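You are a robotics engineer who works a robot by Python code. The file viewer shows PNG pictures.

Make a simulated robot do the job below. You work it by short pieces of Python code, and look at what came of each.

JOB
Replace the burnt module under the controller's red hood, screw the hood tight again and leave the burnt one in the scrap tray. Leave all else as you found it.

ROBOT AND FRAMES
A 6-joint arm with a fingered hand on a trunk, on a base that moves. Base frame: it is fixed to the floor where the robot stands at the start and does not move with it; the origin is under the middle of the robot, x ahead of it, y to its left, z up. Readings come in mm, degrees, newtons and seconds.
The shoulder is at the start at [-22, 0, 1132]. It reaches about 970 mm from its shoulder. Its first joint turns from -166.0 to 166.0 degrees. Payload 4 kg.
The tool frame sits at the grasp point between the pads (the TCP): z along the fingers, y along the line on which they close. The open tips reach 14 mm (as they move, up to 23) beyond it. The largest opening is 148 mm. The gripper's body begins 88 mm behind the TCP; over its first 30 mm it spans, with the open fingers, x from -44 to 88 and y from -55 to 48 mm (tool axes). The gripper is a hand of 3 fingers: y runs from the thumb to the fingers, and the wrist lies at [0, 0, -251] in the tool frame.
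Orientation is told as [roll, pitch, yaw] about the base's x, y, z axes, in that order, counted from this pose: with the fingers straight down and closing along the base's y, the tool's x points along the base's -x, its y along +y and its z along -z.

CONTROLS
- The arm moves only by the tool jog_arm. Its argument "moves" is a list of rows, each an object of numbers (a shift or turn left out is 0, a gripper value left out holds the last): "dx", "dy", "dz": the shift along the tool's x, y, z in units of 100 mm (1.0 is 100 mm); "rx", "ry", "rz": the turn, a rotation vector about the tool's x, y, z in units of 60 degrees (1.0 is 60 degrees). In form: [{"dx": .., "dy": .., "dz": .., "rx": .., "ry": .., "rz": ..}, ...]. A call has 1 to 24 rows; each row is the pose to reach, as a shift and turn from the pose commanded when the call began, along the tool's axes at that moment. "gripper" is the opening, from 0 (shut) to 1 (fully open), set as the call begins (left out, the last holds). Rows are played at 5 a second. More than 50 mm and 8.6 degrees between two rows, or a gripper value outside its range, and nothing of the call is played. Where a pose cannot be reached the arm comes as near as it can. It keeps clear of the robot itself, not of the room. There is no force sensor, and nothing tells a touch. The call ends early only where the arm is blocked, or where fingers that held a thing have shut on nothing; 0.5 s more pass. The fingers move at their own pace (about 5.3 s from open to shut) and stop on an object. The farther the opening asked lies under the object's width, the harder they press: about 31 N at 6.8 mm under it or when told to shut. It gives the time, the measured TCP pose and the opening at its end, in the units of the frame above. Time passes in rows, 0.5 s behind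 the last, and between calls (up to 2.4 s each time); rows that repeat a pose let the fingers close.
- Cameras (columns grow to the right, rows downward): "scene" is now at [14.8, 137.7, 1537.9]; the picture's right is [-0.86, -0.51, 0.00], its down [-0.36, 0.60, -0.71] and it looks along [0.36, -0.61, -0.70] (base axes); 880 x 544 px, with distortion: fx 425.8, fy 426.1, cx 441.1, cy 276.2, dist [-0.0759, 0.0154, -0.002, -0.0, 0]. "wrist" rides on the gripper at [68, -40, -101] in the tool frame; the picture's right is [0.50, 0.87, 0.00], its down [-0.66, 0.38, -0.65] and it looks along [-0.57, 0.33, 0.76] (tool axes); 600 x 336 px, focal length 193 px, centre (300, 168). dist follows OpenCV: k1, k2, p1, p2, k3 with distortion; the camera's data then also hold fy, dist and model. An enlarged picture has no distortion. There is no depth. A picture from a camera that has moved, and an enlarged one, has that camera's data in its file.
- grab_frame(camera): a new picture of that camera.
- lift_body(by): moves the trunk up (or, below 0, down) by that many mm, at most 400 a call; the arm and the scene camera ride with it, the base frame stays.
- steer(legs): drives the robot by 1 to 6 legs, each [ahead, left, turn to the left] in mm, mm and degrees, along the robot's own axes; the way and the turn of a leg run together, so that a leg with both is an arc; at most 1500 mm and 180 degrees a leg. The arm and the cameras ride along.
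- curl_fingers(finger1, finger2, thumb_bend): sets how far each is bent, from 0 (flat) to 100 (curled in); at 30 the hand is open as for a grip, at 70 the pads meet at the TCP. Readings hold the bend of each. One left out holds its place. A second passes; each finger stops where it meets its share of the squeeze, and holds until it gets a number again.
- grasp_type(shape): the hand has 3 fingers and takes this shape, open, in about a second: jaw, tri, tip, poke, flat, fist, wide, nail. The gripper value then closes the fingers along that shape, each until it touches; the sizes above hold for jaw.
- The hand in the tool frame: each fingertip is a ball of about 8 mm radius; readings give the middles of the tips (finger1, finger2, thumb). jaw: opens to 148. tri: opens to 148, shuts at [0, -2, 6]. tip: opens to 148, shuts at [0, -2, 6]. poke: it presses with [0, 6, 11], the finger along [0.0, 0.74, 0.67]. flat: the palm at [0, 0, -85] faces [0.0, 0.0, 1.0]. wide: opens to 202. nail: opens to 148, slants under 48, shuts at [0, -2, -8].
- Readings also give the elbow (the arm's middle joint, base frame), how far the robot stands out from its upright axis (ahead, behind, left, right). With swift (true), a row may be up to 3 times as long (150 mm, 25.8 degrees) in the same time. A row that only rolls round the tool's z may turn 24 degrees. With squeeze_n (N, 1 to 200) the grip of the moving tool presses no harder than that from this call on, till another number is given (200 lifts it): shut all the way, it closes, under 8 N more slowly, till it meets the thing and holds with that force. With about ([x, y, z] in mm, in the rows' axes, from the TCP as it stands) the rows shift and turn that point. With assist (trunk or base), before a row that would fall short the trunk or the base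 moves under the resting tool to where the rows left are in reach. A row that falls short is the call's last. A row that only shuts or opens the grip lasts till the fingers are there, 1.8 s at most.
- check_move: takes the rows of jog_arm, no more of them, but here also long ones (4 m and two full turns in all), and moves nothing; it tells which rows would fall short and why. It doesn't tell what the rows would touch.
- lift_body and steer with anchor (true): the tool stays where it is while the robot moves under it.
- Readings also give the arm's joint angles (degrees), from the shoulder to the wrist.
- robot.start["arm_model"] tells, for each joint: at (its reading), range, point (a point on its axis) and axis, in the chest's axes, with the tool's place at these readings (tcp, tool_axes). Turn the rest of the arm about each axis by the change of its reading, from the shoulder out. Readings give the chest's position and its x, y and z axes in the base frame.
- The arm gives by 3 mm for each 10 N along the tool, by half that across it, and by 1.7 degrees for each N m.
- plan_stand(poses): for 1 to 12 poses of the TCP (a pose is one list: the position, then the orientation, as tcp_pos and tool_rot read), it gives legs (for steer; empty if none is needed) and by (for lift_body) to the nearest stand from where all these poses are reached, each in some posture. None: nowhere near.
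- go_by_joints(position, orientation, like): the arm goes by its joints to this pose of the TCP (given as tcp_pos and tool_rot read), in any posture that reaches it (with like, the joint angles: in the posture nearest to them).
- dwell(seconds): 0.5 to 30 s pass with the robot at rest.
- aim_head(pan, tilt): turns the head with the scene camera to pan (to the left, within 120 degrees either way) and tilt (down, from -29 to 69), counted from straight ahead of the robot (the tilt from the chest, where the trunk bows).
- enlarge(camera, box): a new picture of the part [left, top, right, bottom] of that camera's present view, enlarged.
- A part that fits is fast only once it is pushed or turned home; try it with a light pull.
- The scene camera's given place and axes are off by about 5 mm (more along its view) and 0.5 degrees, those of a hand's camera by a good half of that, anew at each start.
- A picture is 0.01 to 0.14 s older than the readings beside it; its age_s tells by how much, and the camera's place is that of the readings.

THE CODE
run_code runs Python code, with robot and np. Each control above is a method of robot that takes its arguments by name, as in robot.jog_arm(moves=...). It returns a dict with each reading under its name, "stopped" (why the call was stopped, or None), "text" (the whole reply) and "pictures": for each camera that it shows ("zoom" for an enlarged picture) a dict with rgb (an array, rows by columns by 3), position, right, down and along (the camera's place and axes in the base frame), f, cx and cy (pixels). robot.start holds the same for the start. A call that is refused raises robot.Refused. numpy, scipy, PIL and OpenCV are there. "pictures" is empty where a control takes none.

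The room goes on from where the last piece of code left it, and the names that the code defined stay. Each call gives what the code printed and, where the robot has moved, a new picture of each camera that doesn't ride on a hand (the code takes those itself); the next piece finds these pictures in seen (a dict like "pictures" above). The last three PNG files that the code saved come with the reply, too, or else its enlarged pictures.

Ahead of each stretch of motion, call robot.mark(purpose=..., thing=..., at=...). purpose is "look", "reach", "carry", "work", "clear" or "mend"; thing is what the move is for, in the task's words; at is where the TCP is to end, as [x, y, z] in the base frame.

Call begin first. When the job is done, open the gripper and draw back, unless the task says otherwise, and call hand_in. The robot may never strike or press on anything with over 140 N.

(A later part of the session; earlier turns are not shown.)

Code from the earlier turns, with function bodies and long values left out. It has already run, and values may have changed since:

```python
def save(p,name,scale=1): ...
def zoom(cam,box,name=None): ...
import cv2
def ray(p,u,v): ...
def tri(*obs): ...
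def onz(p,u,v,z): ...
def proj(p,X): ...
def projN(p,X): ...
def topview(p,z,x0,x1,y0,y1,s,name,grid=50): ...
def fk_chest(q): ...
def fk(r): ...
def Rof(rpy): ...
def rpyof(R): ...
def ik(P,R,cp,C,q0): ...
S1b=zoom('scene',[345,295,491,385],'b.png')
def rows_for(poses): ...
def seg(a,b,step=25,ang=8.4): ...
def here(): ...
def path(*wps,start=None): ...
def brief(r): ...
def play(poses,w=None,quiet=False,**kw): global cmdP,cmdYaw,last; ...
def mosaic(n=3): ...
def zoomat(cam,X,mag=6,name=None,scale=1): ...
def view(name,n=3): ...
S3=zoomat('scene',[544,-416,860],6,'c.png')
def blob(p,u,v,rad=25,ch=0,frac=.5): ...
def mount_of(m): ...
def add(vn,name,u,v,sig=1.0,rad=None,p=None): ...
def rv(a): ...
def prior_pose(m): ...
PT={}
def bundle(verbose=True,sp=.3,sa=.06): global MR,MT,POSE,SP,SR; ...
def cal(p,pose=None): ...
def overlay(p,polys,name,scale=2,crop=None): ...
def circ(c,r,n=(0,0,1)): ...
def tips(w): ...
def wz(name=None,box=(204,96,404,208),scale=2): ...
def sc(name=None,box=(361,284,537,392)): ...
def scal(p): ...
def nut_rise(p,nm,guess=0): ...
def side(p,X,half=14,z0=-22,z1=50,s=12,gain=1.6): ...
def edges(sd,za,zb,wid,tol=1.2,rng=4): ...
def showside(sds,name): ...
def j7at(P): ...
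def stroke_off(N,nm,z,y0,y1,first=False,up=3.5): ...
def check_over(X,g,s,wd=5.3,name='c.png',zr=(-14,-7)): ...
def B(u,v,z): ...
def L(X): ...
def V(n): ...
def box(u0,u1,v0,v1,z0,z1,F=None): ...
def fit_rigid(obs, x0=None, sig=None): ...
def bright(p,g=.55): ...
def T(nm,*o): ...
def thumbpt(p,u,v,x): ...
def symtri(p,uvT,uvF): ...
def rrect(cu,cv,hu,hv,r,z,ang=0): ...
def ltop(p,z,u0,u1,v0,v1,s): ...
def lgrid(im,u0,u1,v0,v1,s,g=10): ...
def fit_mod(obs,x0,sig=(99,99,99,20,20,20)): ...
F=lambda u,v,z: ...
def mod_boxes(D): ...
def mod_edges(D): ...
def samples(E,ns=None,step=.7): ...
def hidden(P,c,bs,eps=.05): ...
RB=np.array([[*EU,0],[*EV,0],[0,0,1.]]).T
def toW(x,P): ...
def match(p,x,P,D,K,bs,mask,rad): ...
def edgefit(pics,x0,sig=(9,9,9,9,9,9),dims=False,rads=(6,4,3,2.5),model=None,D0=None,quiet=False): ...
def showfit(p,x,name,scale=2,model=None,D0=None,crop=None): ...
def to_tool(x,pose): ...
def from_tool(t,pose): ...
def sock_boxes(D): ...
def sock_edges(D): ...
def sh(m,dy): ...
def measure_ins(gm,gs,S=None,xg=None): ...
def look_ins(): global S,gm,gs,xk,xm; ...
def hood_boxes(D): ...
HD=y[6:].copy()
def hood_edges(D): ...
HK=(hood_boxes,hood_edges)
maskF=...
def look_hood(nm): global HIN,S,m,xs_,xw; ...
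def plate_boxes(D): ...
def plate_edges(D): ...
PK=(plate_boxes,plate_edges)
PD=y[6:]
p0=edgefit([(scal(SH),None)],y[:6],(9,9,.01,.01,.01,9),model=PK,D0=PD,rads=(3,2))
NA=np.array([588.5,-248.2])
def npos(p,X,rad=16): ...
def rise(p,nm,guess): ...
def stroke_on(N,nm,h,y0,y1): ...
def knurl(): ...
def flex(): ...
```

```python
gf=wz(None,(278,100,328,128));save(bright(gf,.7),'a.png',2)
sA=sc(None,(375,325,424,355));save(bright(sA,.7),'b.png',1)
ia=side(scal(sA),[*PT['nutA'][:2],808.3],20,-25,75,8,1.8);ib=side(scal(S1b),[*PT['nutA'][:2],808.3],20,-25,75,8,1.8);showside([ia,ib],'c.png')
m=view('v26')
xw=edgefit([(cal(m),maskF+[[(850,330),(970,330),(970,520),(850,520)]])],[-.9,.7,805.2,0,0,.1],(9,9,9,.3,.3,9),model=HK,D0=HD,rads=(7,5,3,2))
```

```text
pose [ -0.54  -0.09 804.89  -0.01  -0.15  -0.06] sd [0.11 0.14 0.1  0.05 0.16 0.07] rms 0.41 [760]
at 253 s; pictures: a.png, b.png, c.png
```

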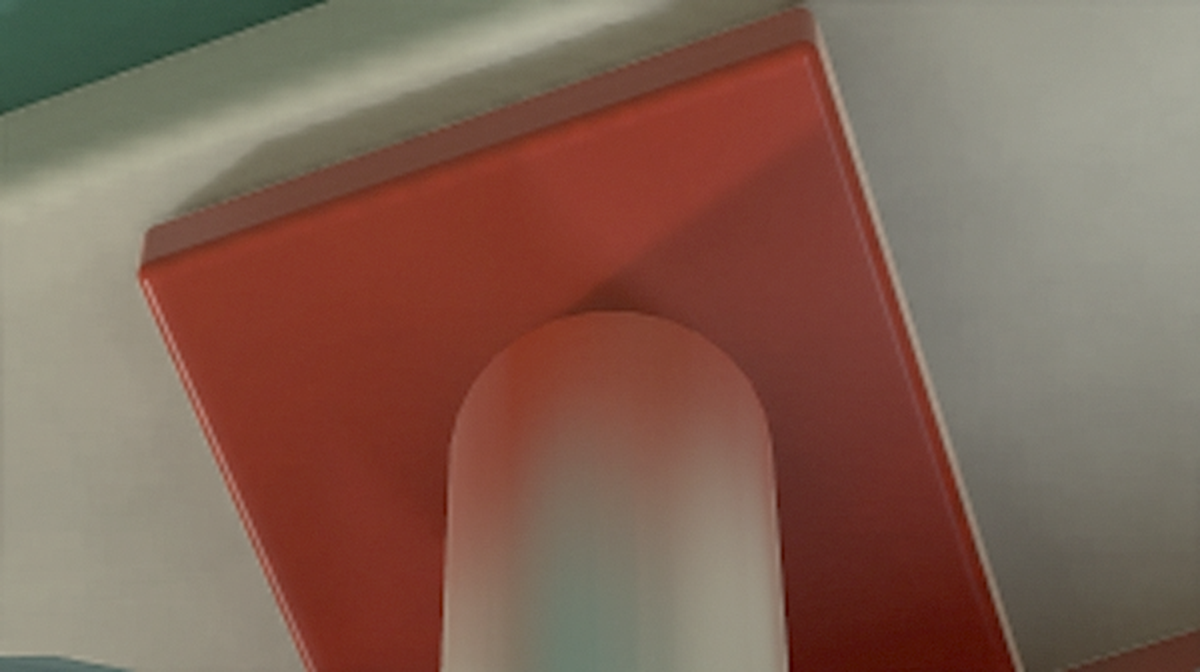

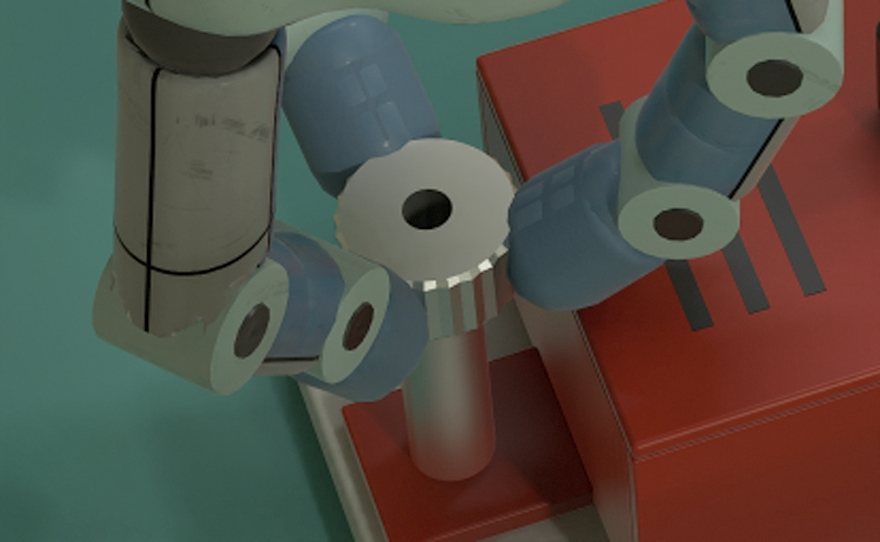

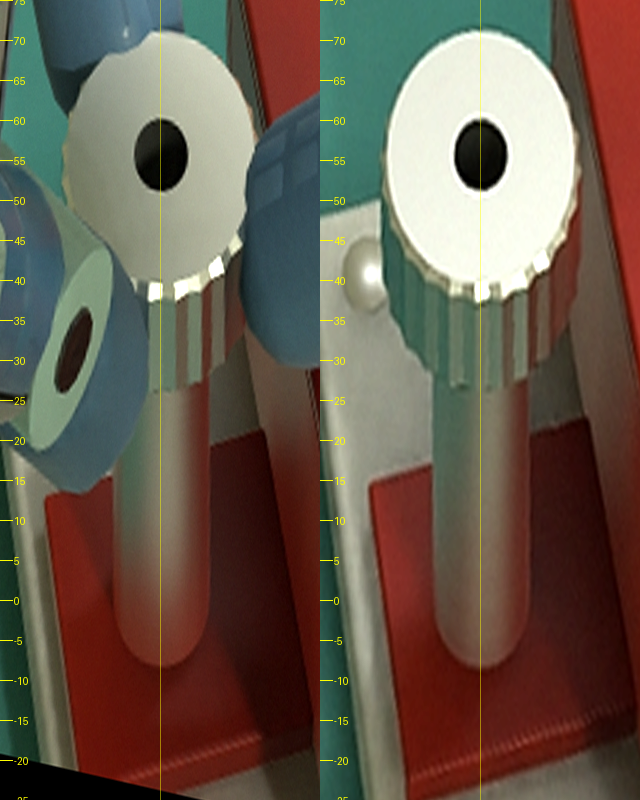

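```python
SD_=[ia]
def world_knurl(nm,box):
    sA=sc(None,box);SD_.append(side(scal(sA),[*PT[nm][:2],808.3],20,-25,75,8,1.8));showside(SD_[-4:],'c.png')
play(path([*NA,866.3,-191,10,5.5]));knurl();flex();print(rise(sc(),'nutA',0));world_knurl('nutA',(375,325,424,355))
```

```text
t 254.4 cmd [ 588.5 -248.2  866.3 -191. ] tcp [586.6, -247.1, 867.0] [0.2, -0.1, 169.3] fk [ 587.7 -247.3  866.3] w 20.0 j7 93.8 tips [[15.8, 7.2, 4.7], [-12.6, 10.0, 5.6], [0.0, -16.1, 4.9]] bend [65.0, 66.0, 65.0] chest [47.9, -194.6, 1136.0]  
yaw -191.0 lag 0.3 0.37
finger1 disc [436.  100.7] thumb [195.1 137.2] bore [302.6 180.6]
(-0.09, 185, 113)
at 254 s; pictures: scene, a.png, b.png, c.png
```

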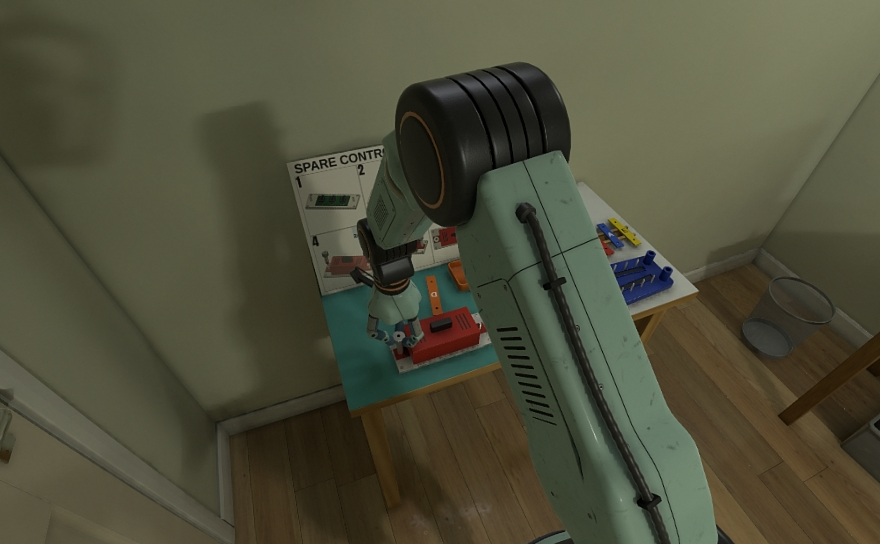

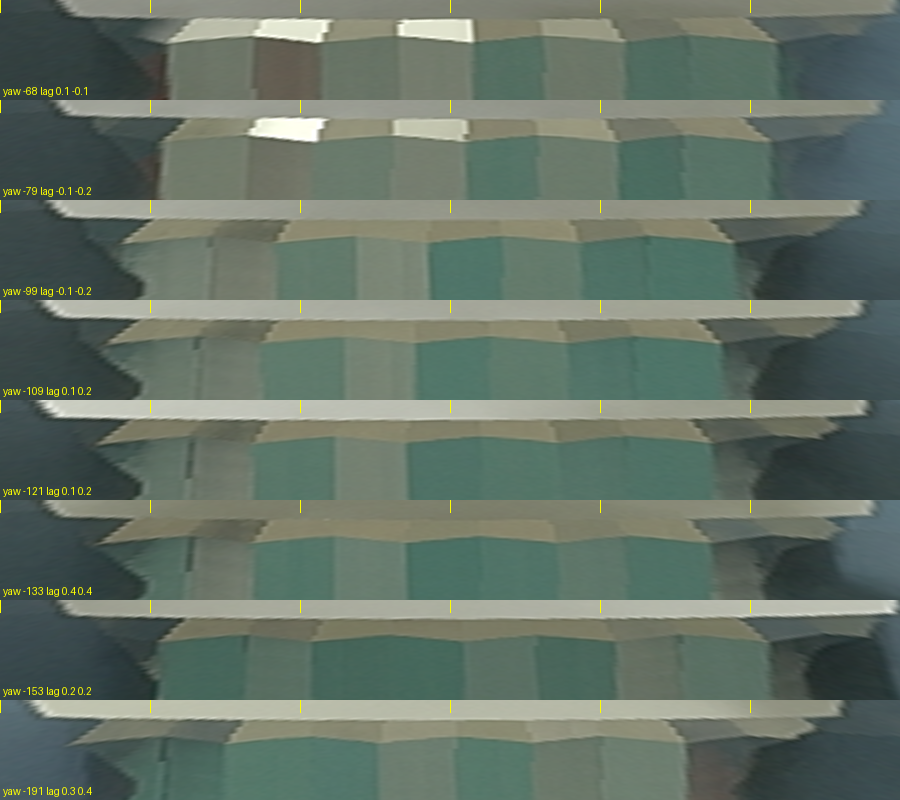

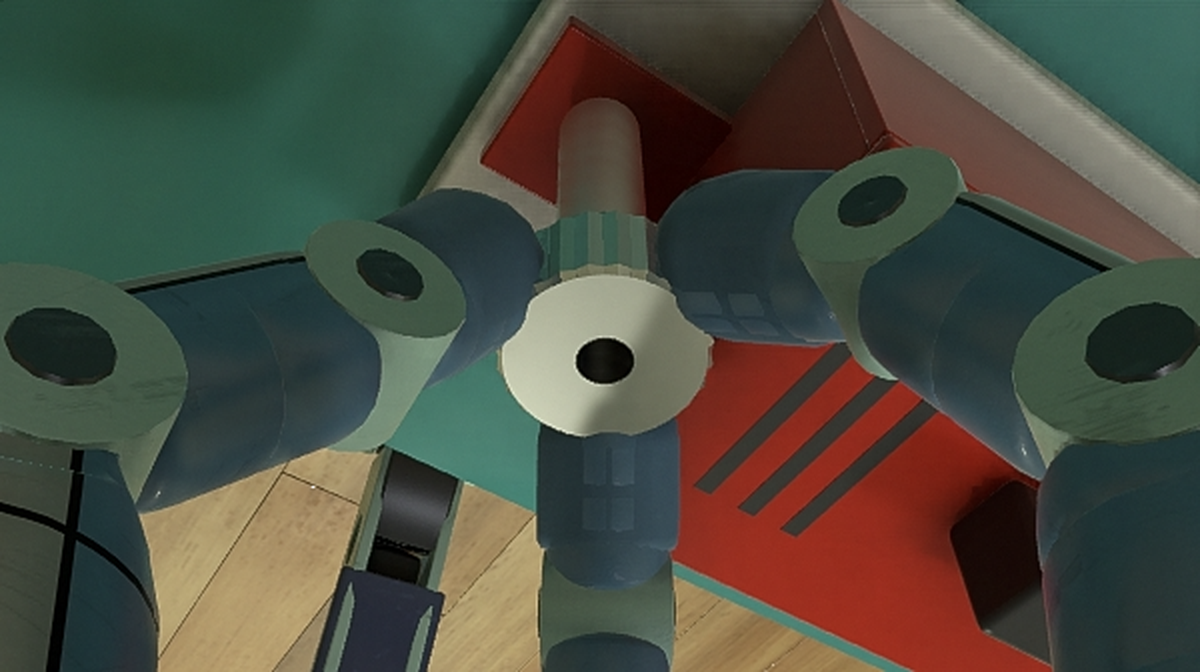

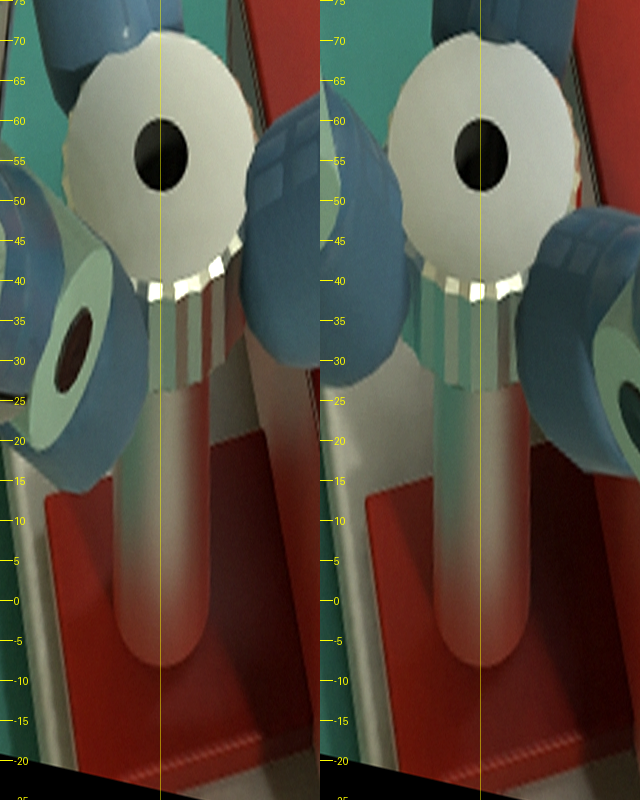

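```python
play(path([*NA,866.3,-196,10,2.5]));knurl();flex();print(rise(sc(),'nutA',0));world_knurl('nutA',(375,325,424,355))
```

```text
t 255.3 cmd [ 588.5 -248.2  866.3 -196. ] tcp [586.7, -247.1, 867.0] [0.2, 0.0, 164.1] fk [ 587.3 -247.9  866. ] w 20.0 j7 99.1 tips [[16.6, 8.4, 5.0], [-13.7, 9.6, 3.8], [0.0, -16.1, 4.9]] bend [66.0, 66.0, 65.0] chest [47.9, -194.7, 1136.0]  
yaw -196.0 lag 0.1 0.23
finger1 disc [436.4 103.5] thumb [194.8 137. ] bore [301.9 180.9]
(-0.2, 186, 112)
at 256 s; pictures: scene, a.png, b.png, c.png
```

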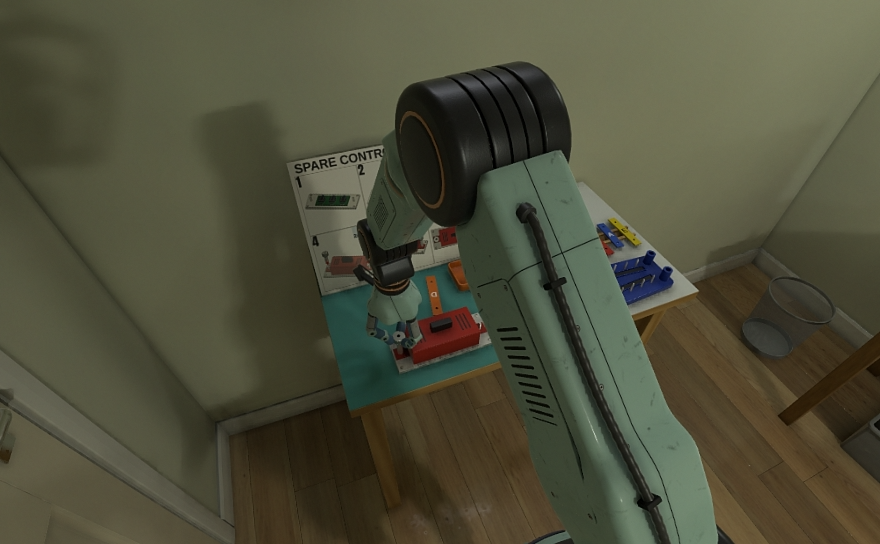

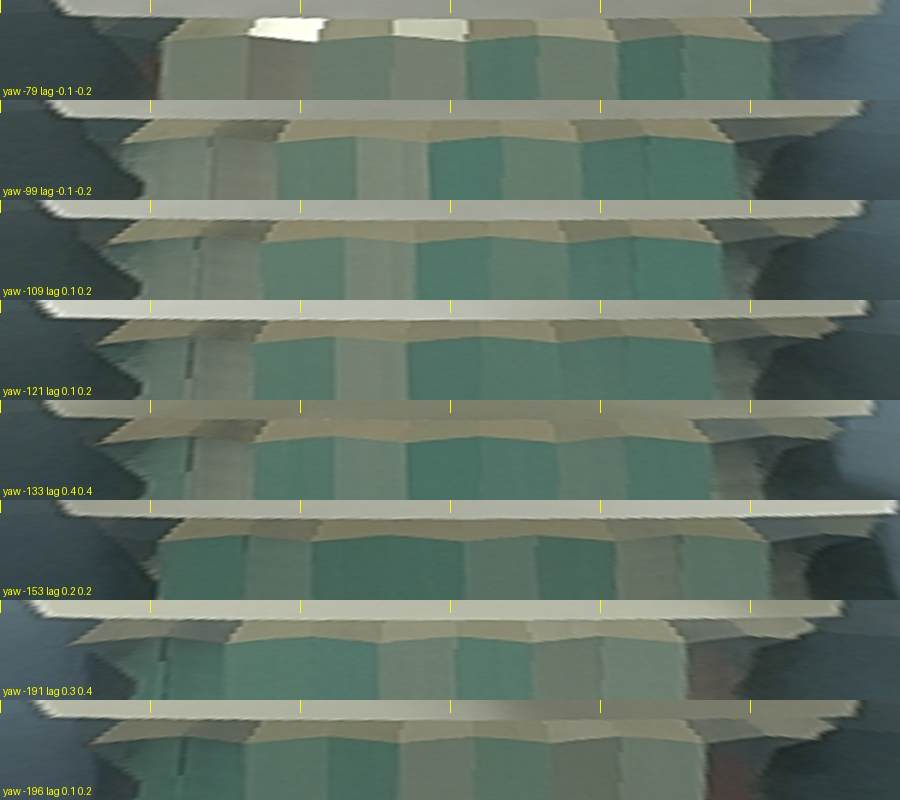

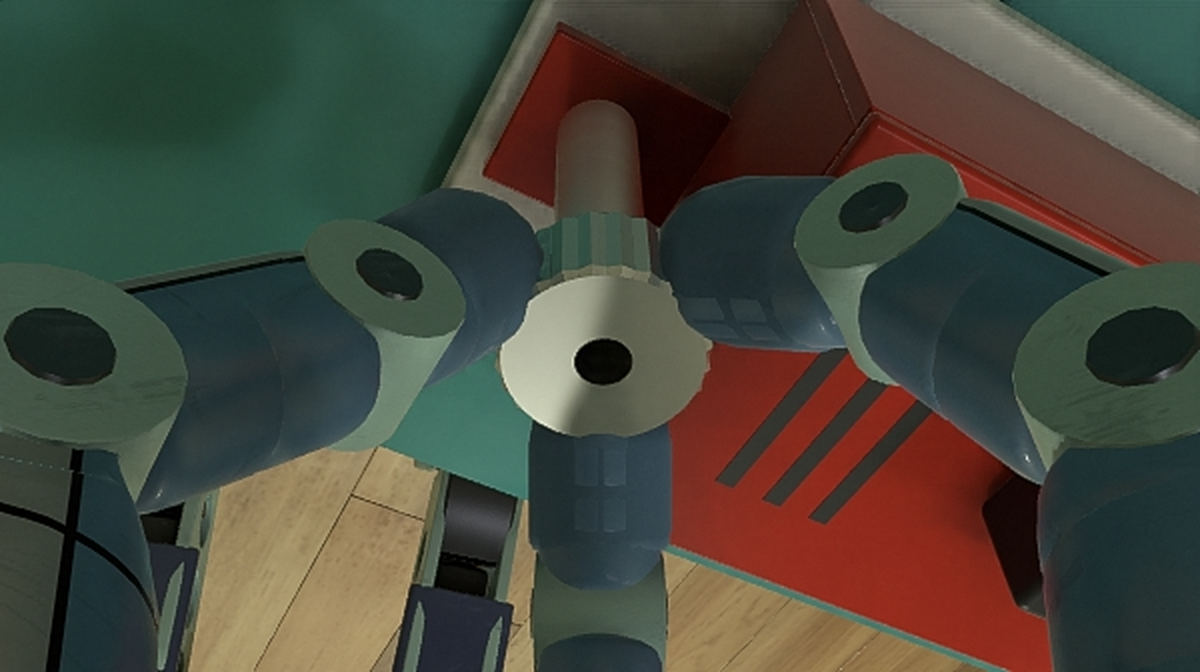

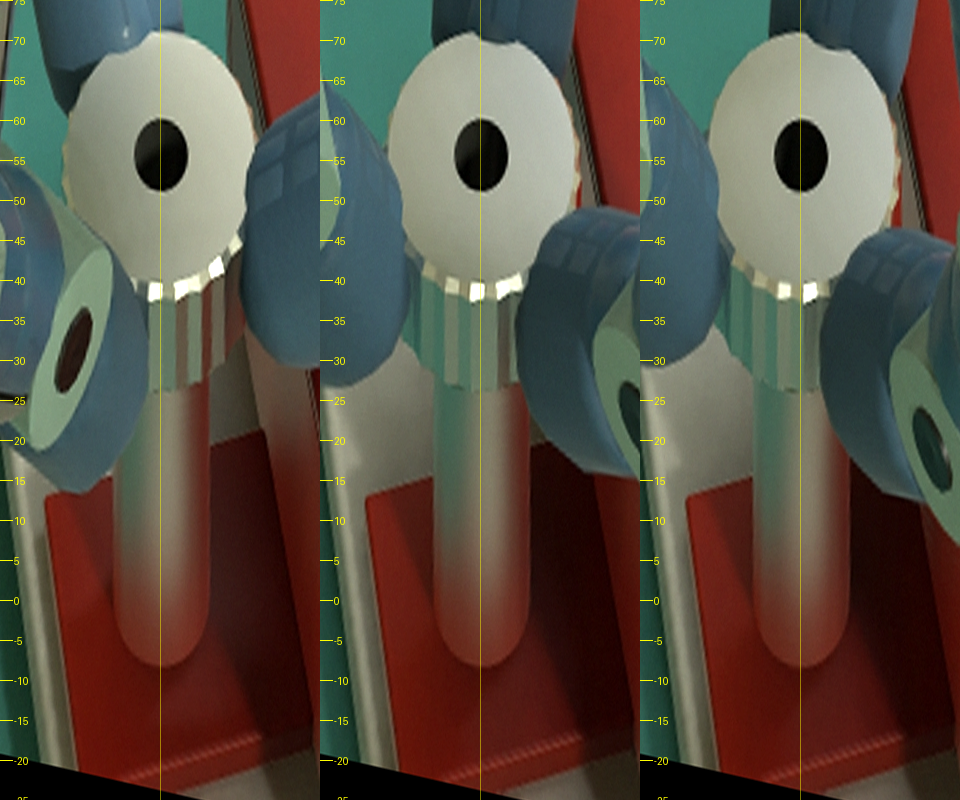

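```python
robot.mark(purpose='work',thing='light pull on the left thumb nut',at=[*map(float,NA),869.3])
play(path([*NA,869.3,-196,1.5]));knurl();flex();print(rise(sc(),'nutA',0));world_knurl('nutA',(375,325,424,355))
```

```text
t 256.3 cmd [ 588.5 -248.2  869.3 -196. ] tcp [587.0, -247.2, 867.5] [0.2, -0.1, 164.1] fk [ 588.1 -247.9  866.8] w 20.0 j7 99.1 tips [[14.6, 9.0, 5.5], [-14.0, 7.8, 4.1], [0.0, -16.1, 4.9]] bend [66.0, 66.0, 65.0] chest [48.4, -194.7, 1135.9]  
yaw -196.0 lag 0.1 0.23
finger1 disc [437.2 107.2] thumb [194.7 136.9] bore [301.2 180.3]
(-0.33, 185, 115)
at 257 s; pictures: scene, a.png, b.png, c.png
```

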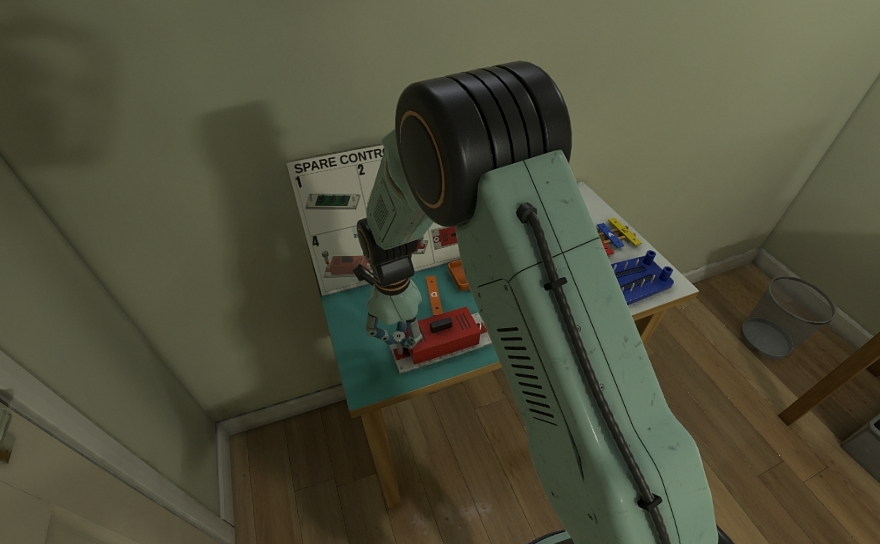

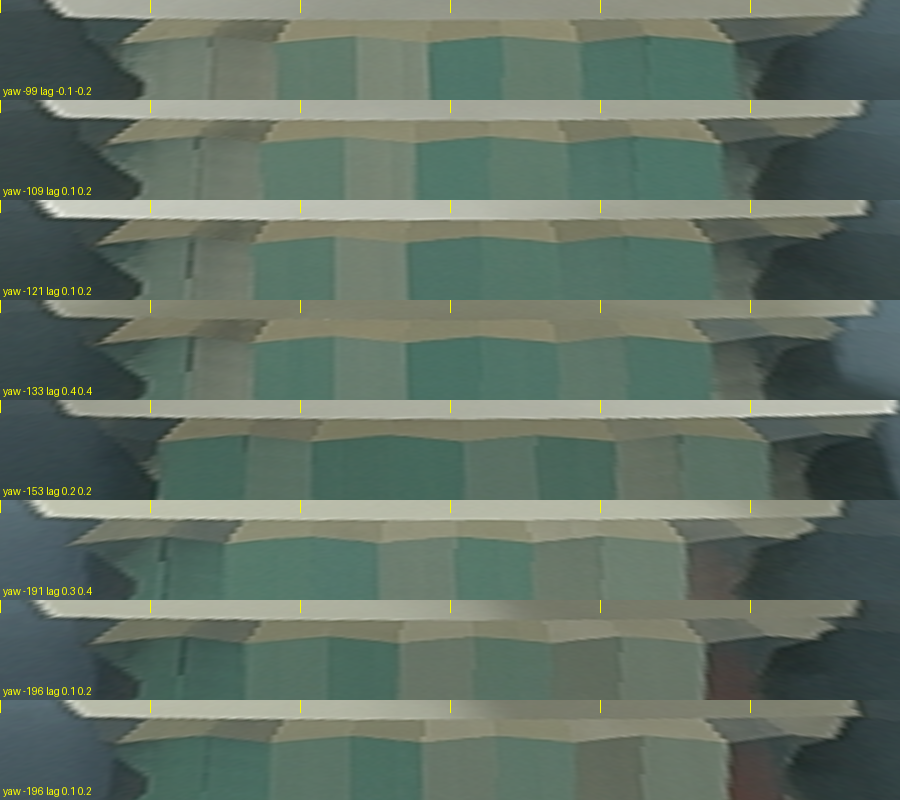

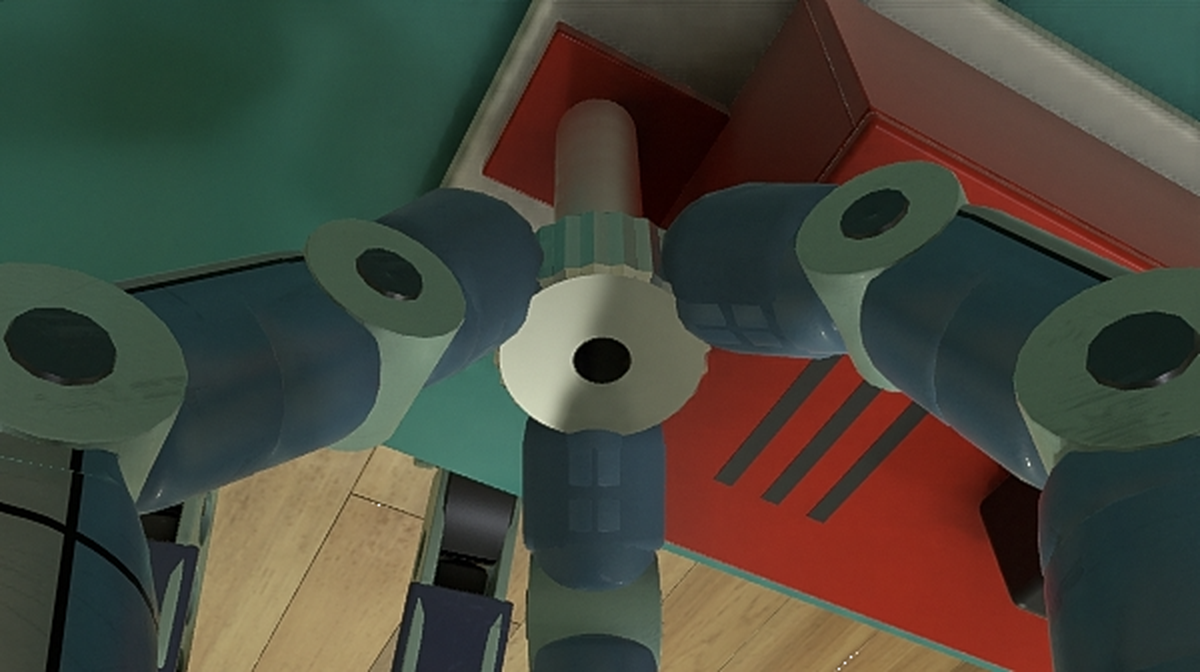

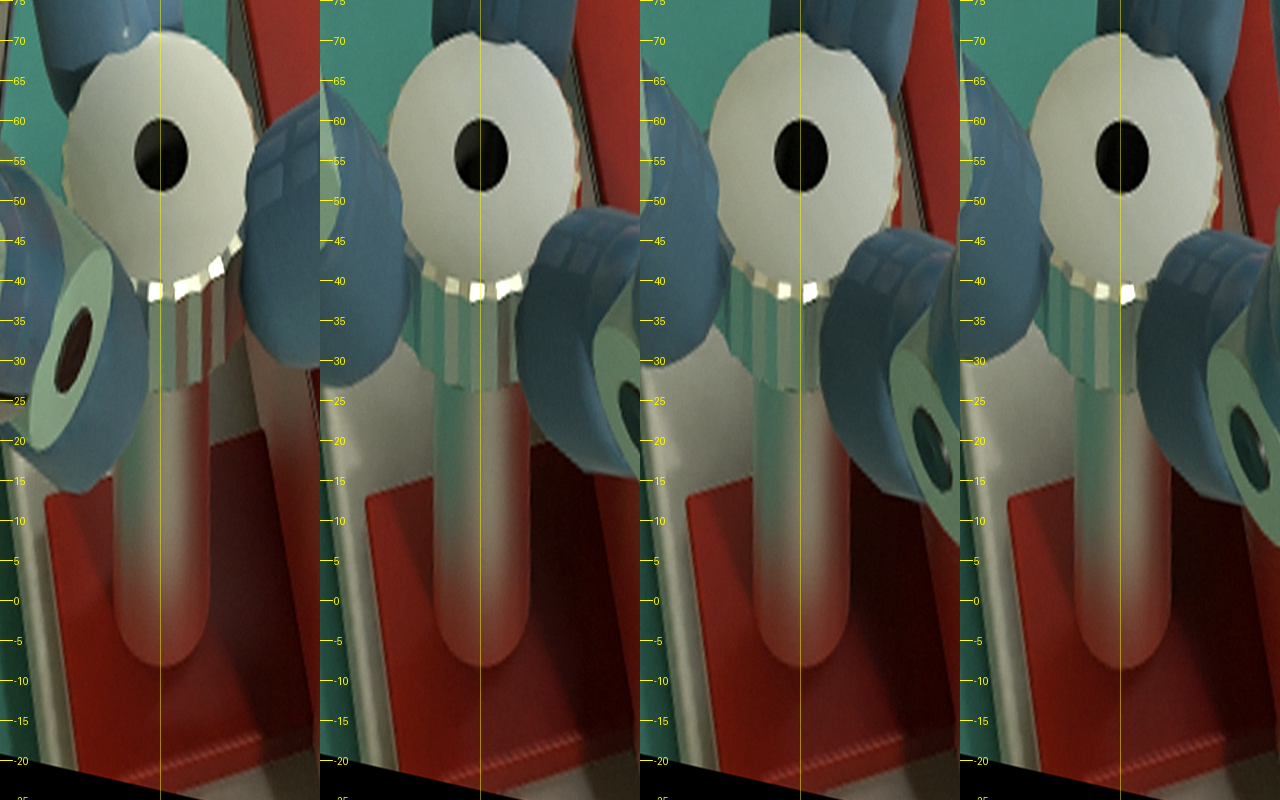

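```python
def cfit(p,X,r,rng=2.5):
    # subpixel fit of a horizontal circle's outline; returns the pixel shift
    q=scal(p);P=circ(X,r)[:-1];u,v=projN(q,P);c=proj(q,X);t=np.c_[np.roll(u,-1)-np.roll(u,1),np.roll(v,-1)-np.roll(v,1)];n=np.c_[t[:,1],-t[:,0]];n/=np.linalg.norm(n,axis=1)[:,None]
    im=cv2.GaussianBlur(p['rgb'].astype('f4').mean(2),(0,0),.6);d=np.zeros(2);o=np.arange(-rng,rng+.01,.1)
    for it in range(3):
        pr=cv2.remap(im,(u[:,None]+d[0]+o*n[:,:1]-.5).astype('f4'),(v[:,None]+d[1]+o*n[:,1:]-.5).astype('f4'),cv2.INTER_CUBIC)
        g=np.gradient(pr,axis=1)**2;off=(g*o).sum(1)/g.sum(1);d=d+np.linalg.lstsq(np.c_[n,np.ones(len(n))],off,rcond=None)[0][:2]
    return d
def height(p,nm):
    q=scal(p);X=PT[nm];d=cfit(p,X,3.3);pp=edgefit([(q,None)],p0,(9,9,.01,.01,.01,.001),model=PK,D0=PD,rads=(3,2),quiet=True)
    d=d-(proj(q,X+RB@(pp[:3]-p0[:3]))-proj(q,X));e=proj(q,X+[0,0,1])-proj(q,X)
    return round(float(d@e/(e@e)),3)
print('start A',height(S1b,'nutA'),'start B',height(S1b,'nutB'),height(S3,'nutB'))
print('now',[height(sc(None,(345+i,295+i,491+i,385+i)),'nutA') for i in range(3)])
def shift(a,b,box):
    x0,y0,x1,y1=box;A=cv2.GaussianBlur(a[y0:y1,x0:x1].astype('f4').mean(2),(0,0),1.5);B_=cv2.GaussianBlur(b[y0:y1,x0:x1].astype('f4').mean(2),(0,0),1.5)
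    return cv2.findTransformECC(A,B_,np.eye(2,3,dtype='f4'),cv2.MOTION_TRANSLATION)[1][:,2]/8
with np.printoptions(precision=3):
    for sd in SD_[1:]: print(shift(SD_[0]['im'],sd['im'],(120,105,200,205))-shift(SD_[0]['im'],sd['im'],(32,480,72,540)))
```

```text
start A 0.101 start B -0.056 -0.081
now [-0.105, -0.093, -0.101]
[-0.038  0.107]
[-0.183  0.13 ]
[-0.201  0.163]
at 257 s; pictures: 533_zoom.png, 534_zoom.png, 535_zoom.png
```

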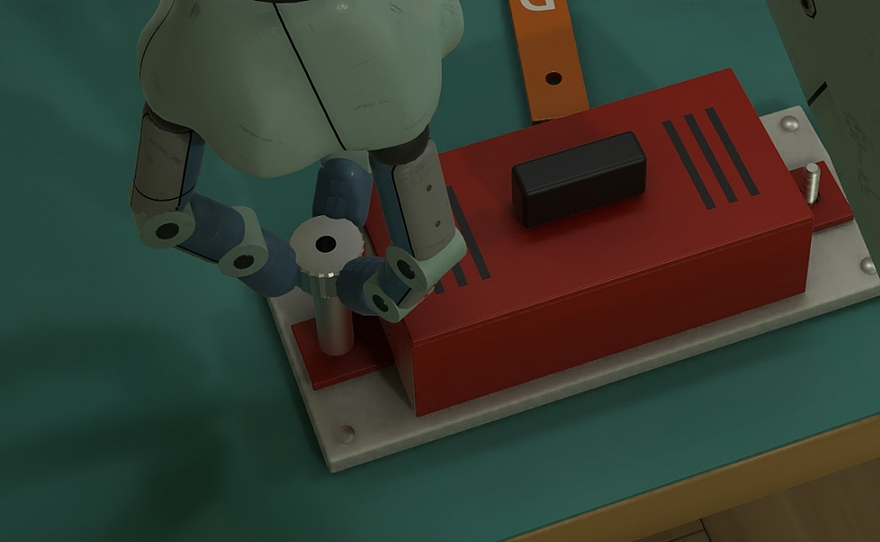

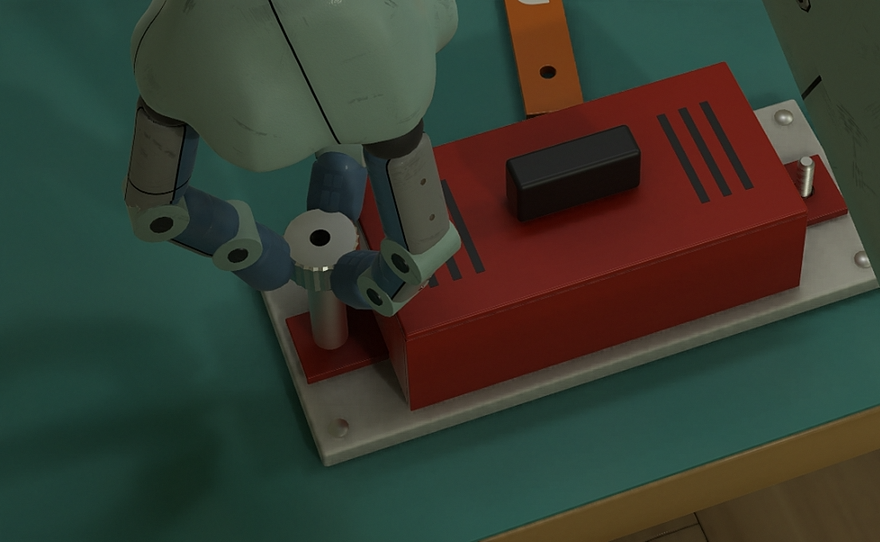

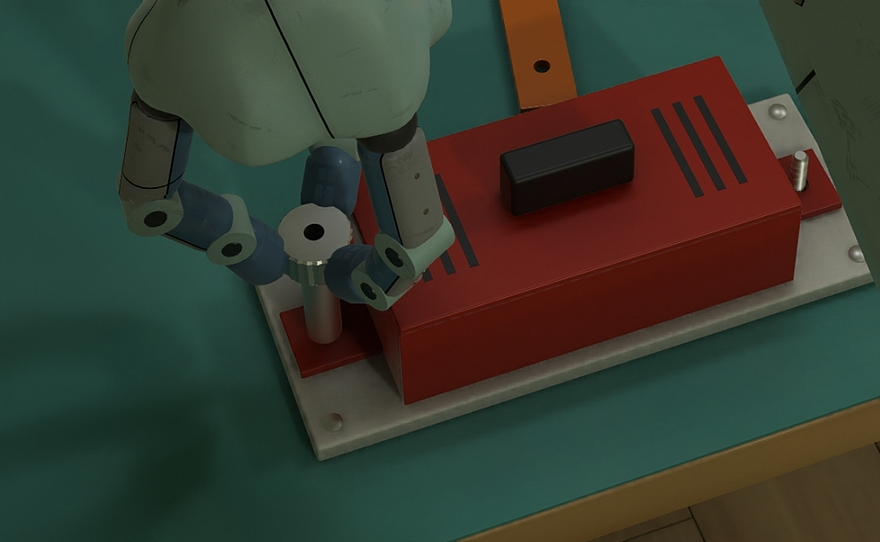

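```python
robot.mark(purpose='work',thing='screw the left thumb nut tight',at=[*map(float,NA),866.8])
H0={'nutA':.10,'nutB':-.07}
def hnow(nm): return round(height(sc(None,(362,290,508,380)),nm)-H0[nm],2)
print(hnow('nutA'))
play(path([*NA,866.8,-201,10,5],[*NA,866.7,-261,10,6]));knurl();flex();print(hnow('nutA'));world_knurl('nutA',(375,325,424,355))
```

```text
-0.22
t 259.2 cmd [ 588.5 -248.2  866.7 -261. ] tcp [587.5, -247.3, 867.2] [-0.2, -0.2, 99.6] fk [ 588.9 -247.8  867. ] w 20.1 j7 163.2 tips [[14.9, 8.5, 5.3], [-14.0, 7.8, 4.1], [0.0, -16.1, 4.9]] bend [66.0, 66.0, 65.0] chest [48.3, -194.8, 1136.0]  
yaw -261.0 lag 0.6 0.61
finger1 disc [436.4 104.3] thumb [194.5 136.5] bore [301.3 180.5]
-0.28
at 259 s; pictures: scene, a.png, b.png, c.png
```

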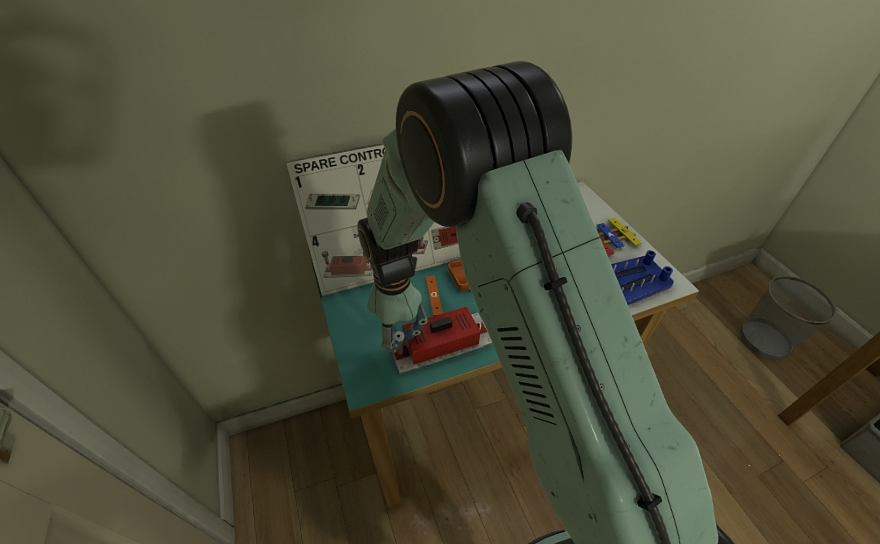

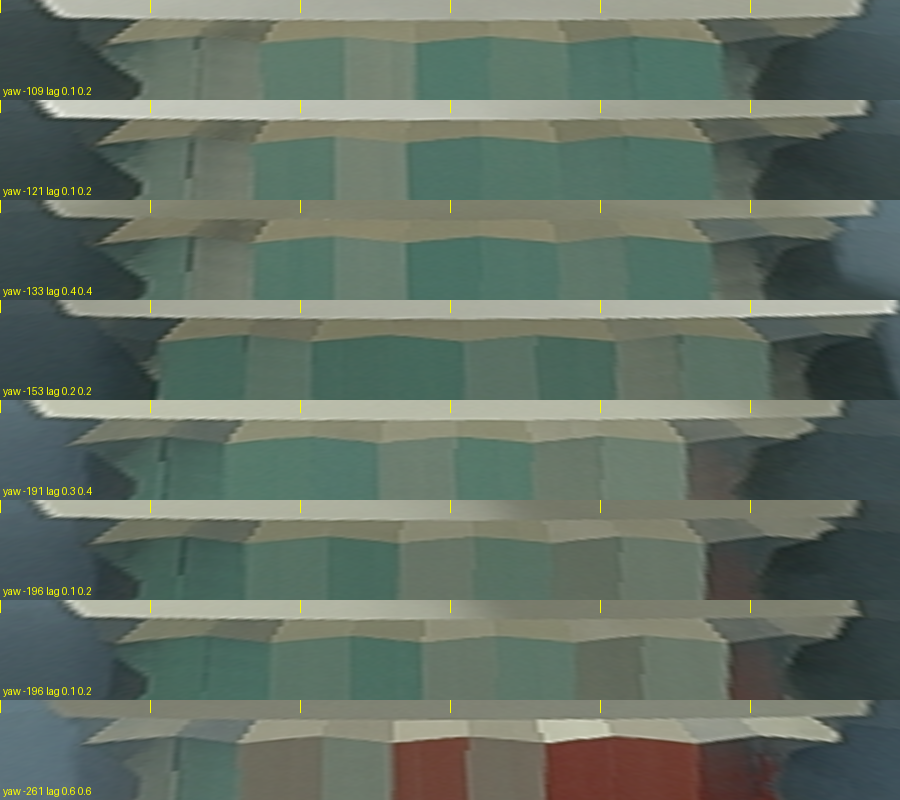

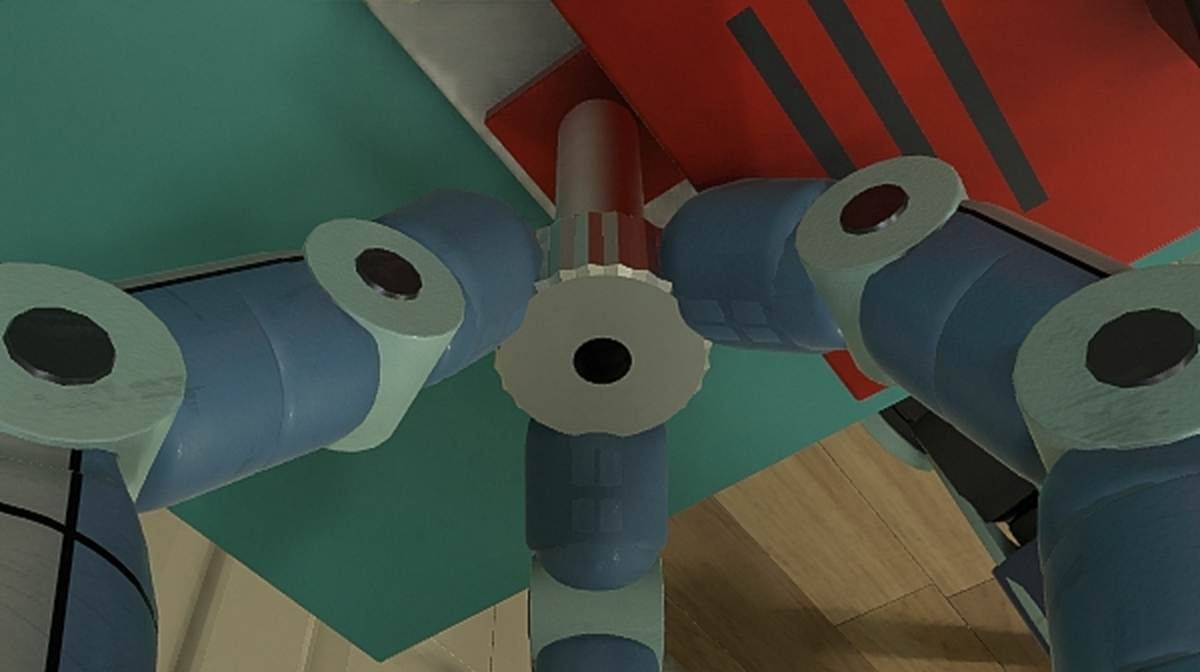

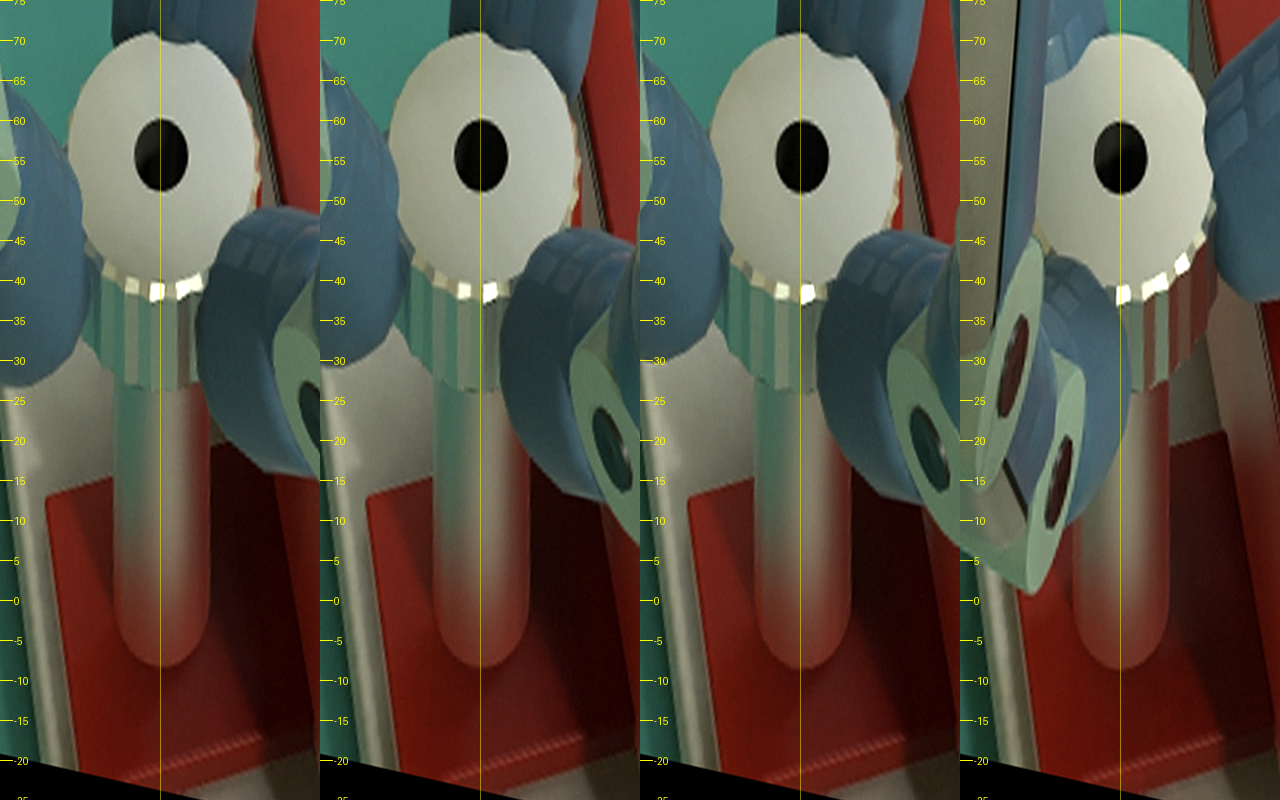

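```python
robot.mark(purpose='clear',thing='left thumb nut, tight',at=[*map(float,NA),897])
r=play([here()]+path([*NA,897,-261,10.5]),w=40)
P1=PT['nB2'][:2].copy()
robot.mark(purpose='reach',thing='right thumb nut on its peg',at=[*map(float,P1),860.8])
r=play(path([587,-268,908,-236],[570,-410,905,-62]))
print('A after release',hnow('nutA'))
r=play(path([560.5,-488,897,31.6],[*P1,884,40]))
print('A',hnow('nutA'))
g=wz('a.png',(228,96,378,180));q=cal(g);b=blob(q,*proj(q,PT['nB2']),30);X=onz(q,b[0],b[1],PT['nB2'][2]-.2);print(X)
assert np.linalg.norm(X[:2]-P1)<2
P1=(X[:2]*.6+P1*.4)
r=play(path([*P1,860.8,40,8]))
r=play([here()],w=0)
g=wz('b.png',(228,96,378,180));sc('c.png');
```

```text
t 261.8 cmd [ 588.5 -248.2  897.  -261. ] tcp [587.8, -246.9, 897.3] [0.0, -0.1, 98.9] fk [ 588.7 -248.3  897.6] w 41.3 j7 163.8 tips [[23.7, 14.7, 6.6], [-23.9, 14.7, 6.3], [0.4, -28.2, 6.0]] bend [59.0, 59.0, 59.0] chest [48.1, -194.8, 1136.0]  
t 267.4 cmd [ 570. -410.  905.  -62.] tcp [570.9, -410.2, 906.3] [-0.1, 0.3, -61.8] fk [ 569.8 -409.8  905. ] w 41.3 j7 -55.2 tips [[23.7, 14.7, 6.6], [-23.9, 14.7, 6.3], [0.4, -28.2, 6.0]] bend [59.0, 59.0, 59.0] chest [48.0, -194.8, 1136.0]  
A after release -0.14
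t 271.5 cmd [ 559.5 -496.5  884.    40. ] tcp [560.0, -496.6, 884.2] [0.2, -0.3, 40.1] fk [ 558.7 -497.2  883.6] w 41.3 j7 -166.7 tips [[23.7, 14.7, 6.6], [-23.9, 14.7, 6.3], [0.4, -28.2, 6.0]] bend [59.0, 59.0, 59.0] chest [47.9, -194.8, 1136.0]  
A -0.58
[ 560.  -495.6  858.2]
t 272.4 cmd [ 559.8 -496.   860.8   40. ] tcp [559.8, -495.2, 859.2] [0.1, -0.3, 40.0] fk [ 559.2 -496.1  860.1] w 41.3 j7 -166.6 tips [[23.7, 14.7, 6.6], [-23.9, 14.7, 6.3], [0.4, -28.2, 6.0]] bend [59.0, 59.0, 59.0] chest [48.1, -194.9, 1136.0]  
t 274.1 cmd [ 559.8 -496.   860.8   40. ] tcp [559.7, -495.3, 859.2] [0.1, -0.3, 40.0] fk [ 559.1 -496.   860.1] w 22.7 j7 -166.6 tips [[13.8, 7.6, 5.2], [-13.8, 8.6, 5.6], [0.4, -17.2, 3.8]] bend [66.0, 66.0, 64.0] chest [48.0, -194.8, 1136.0]
at 274 s; pictures: scene, a.png, b.png, c.png
```

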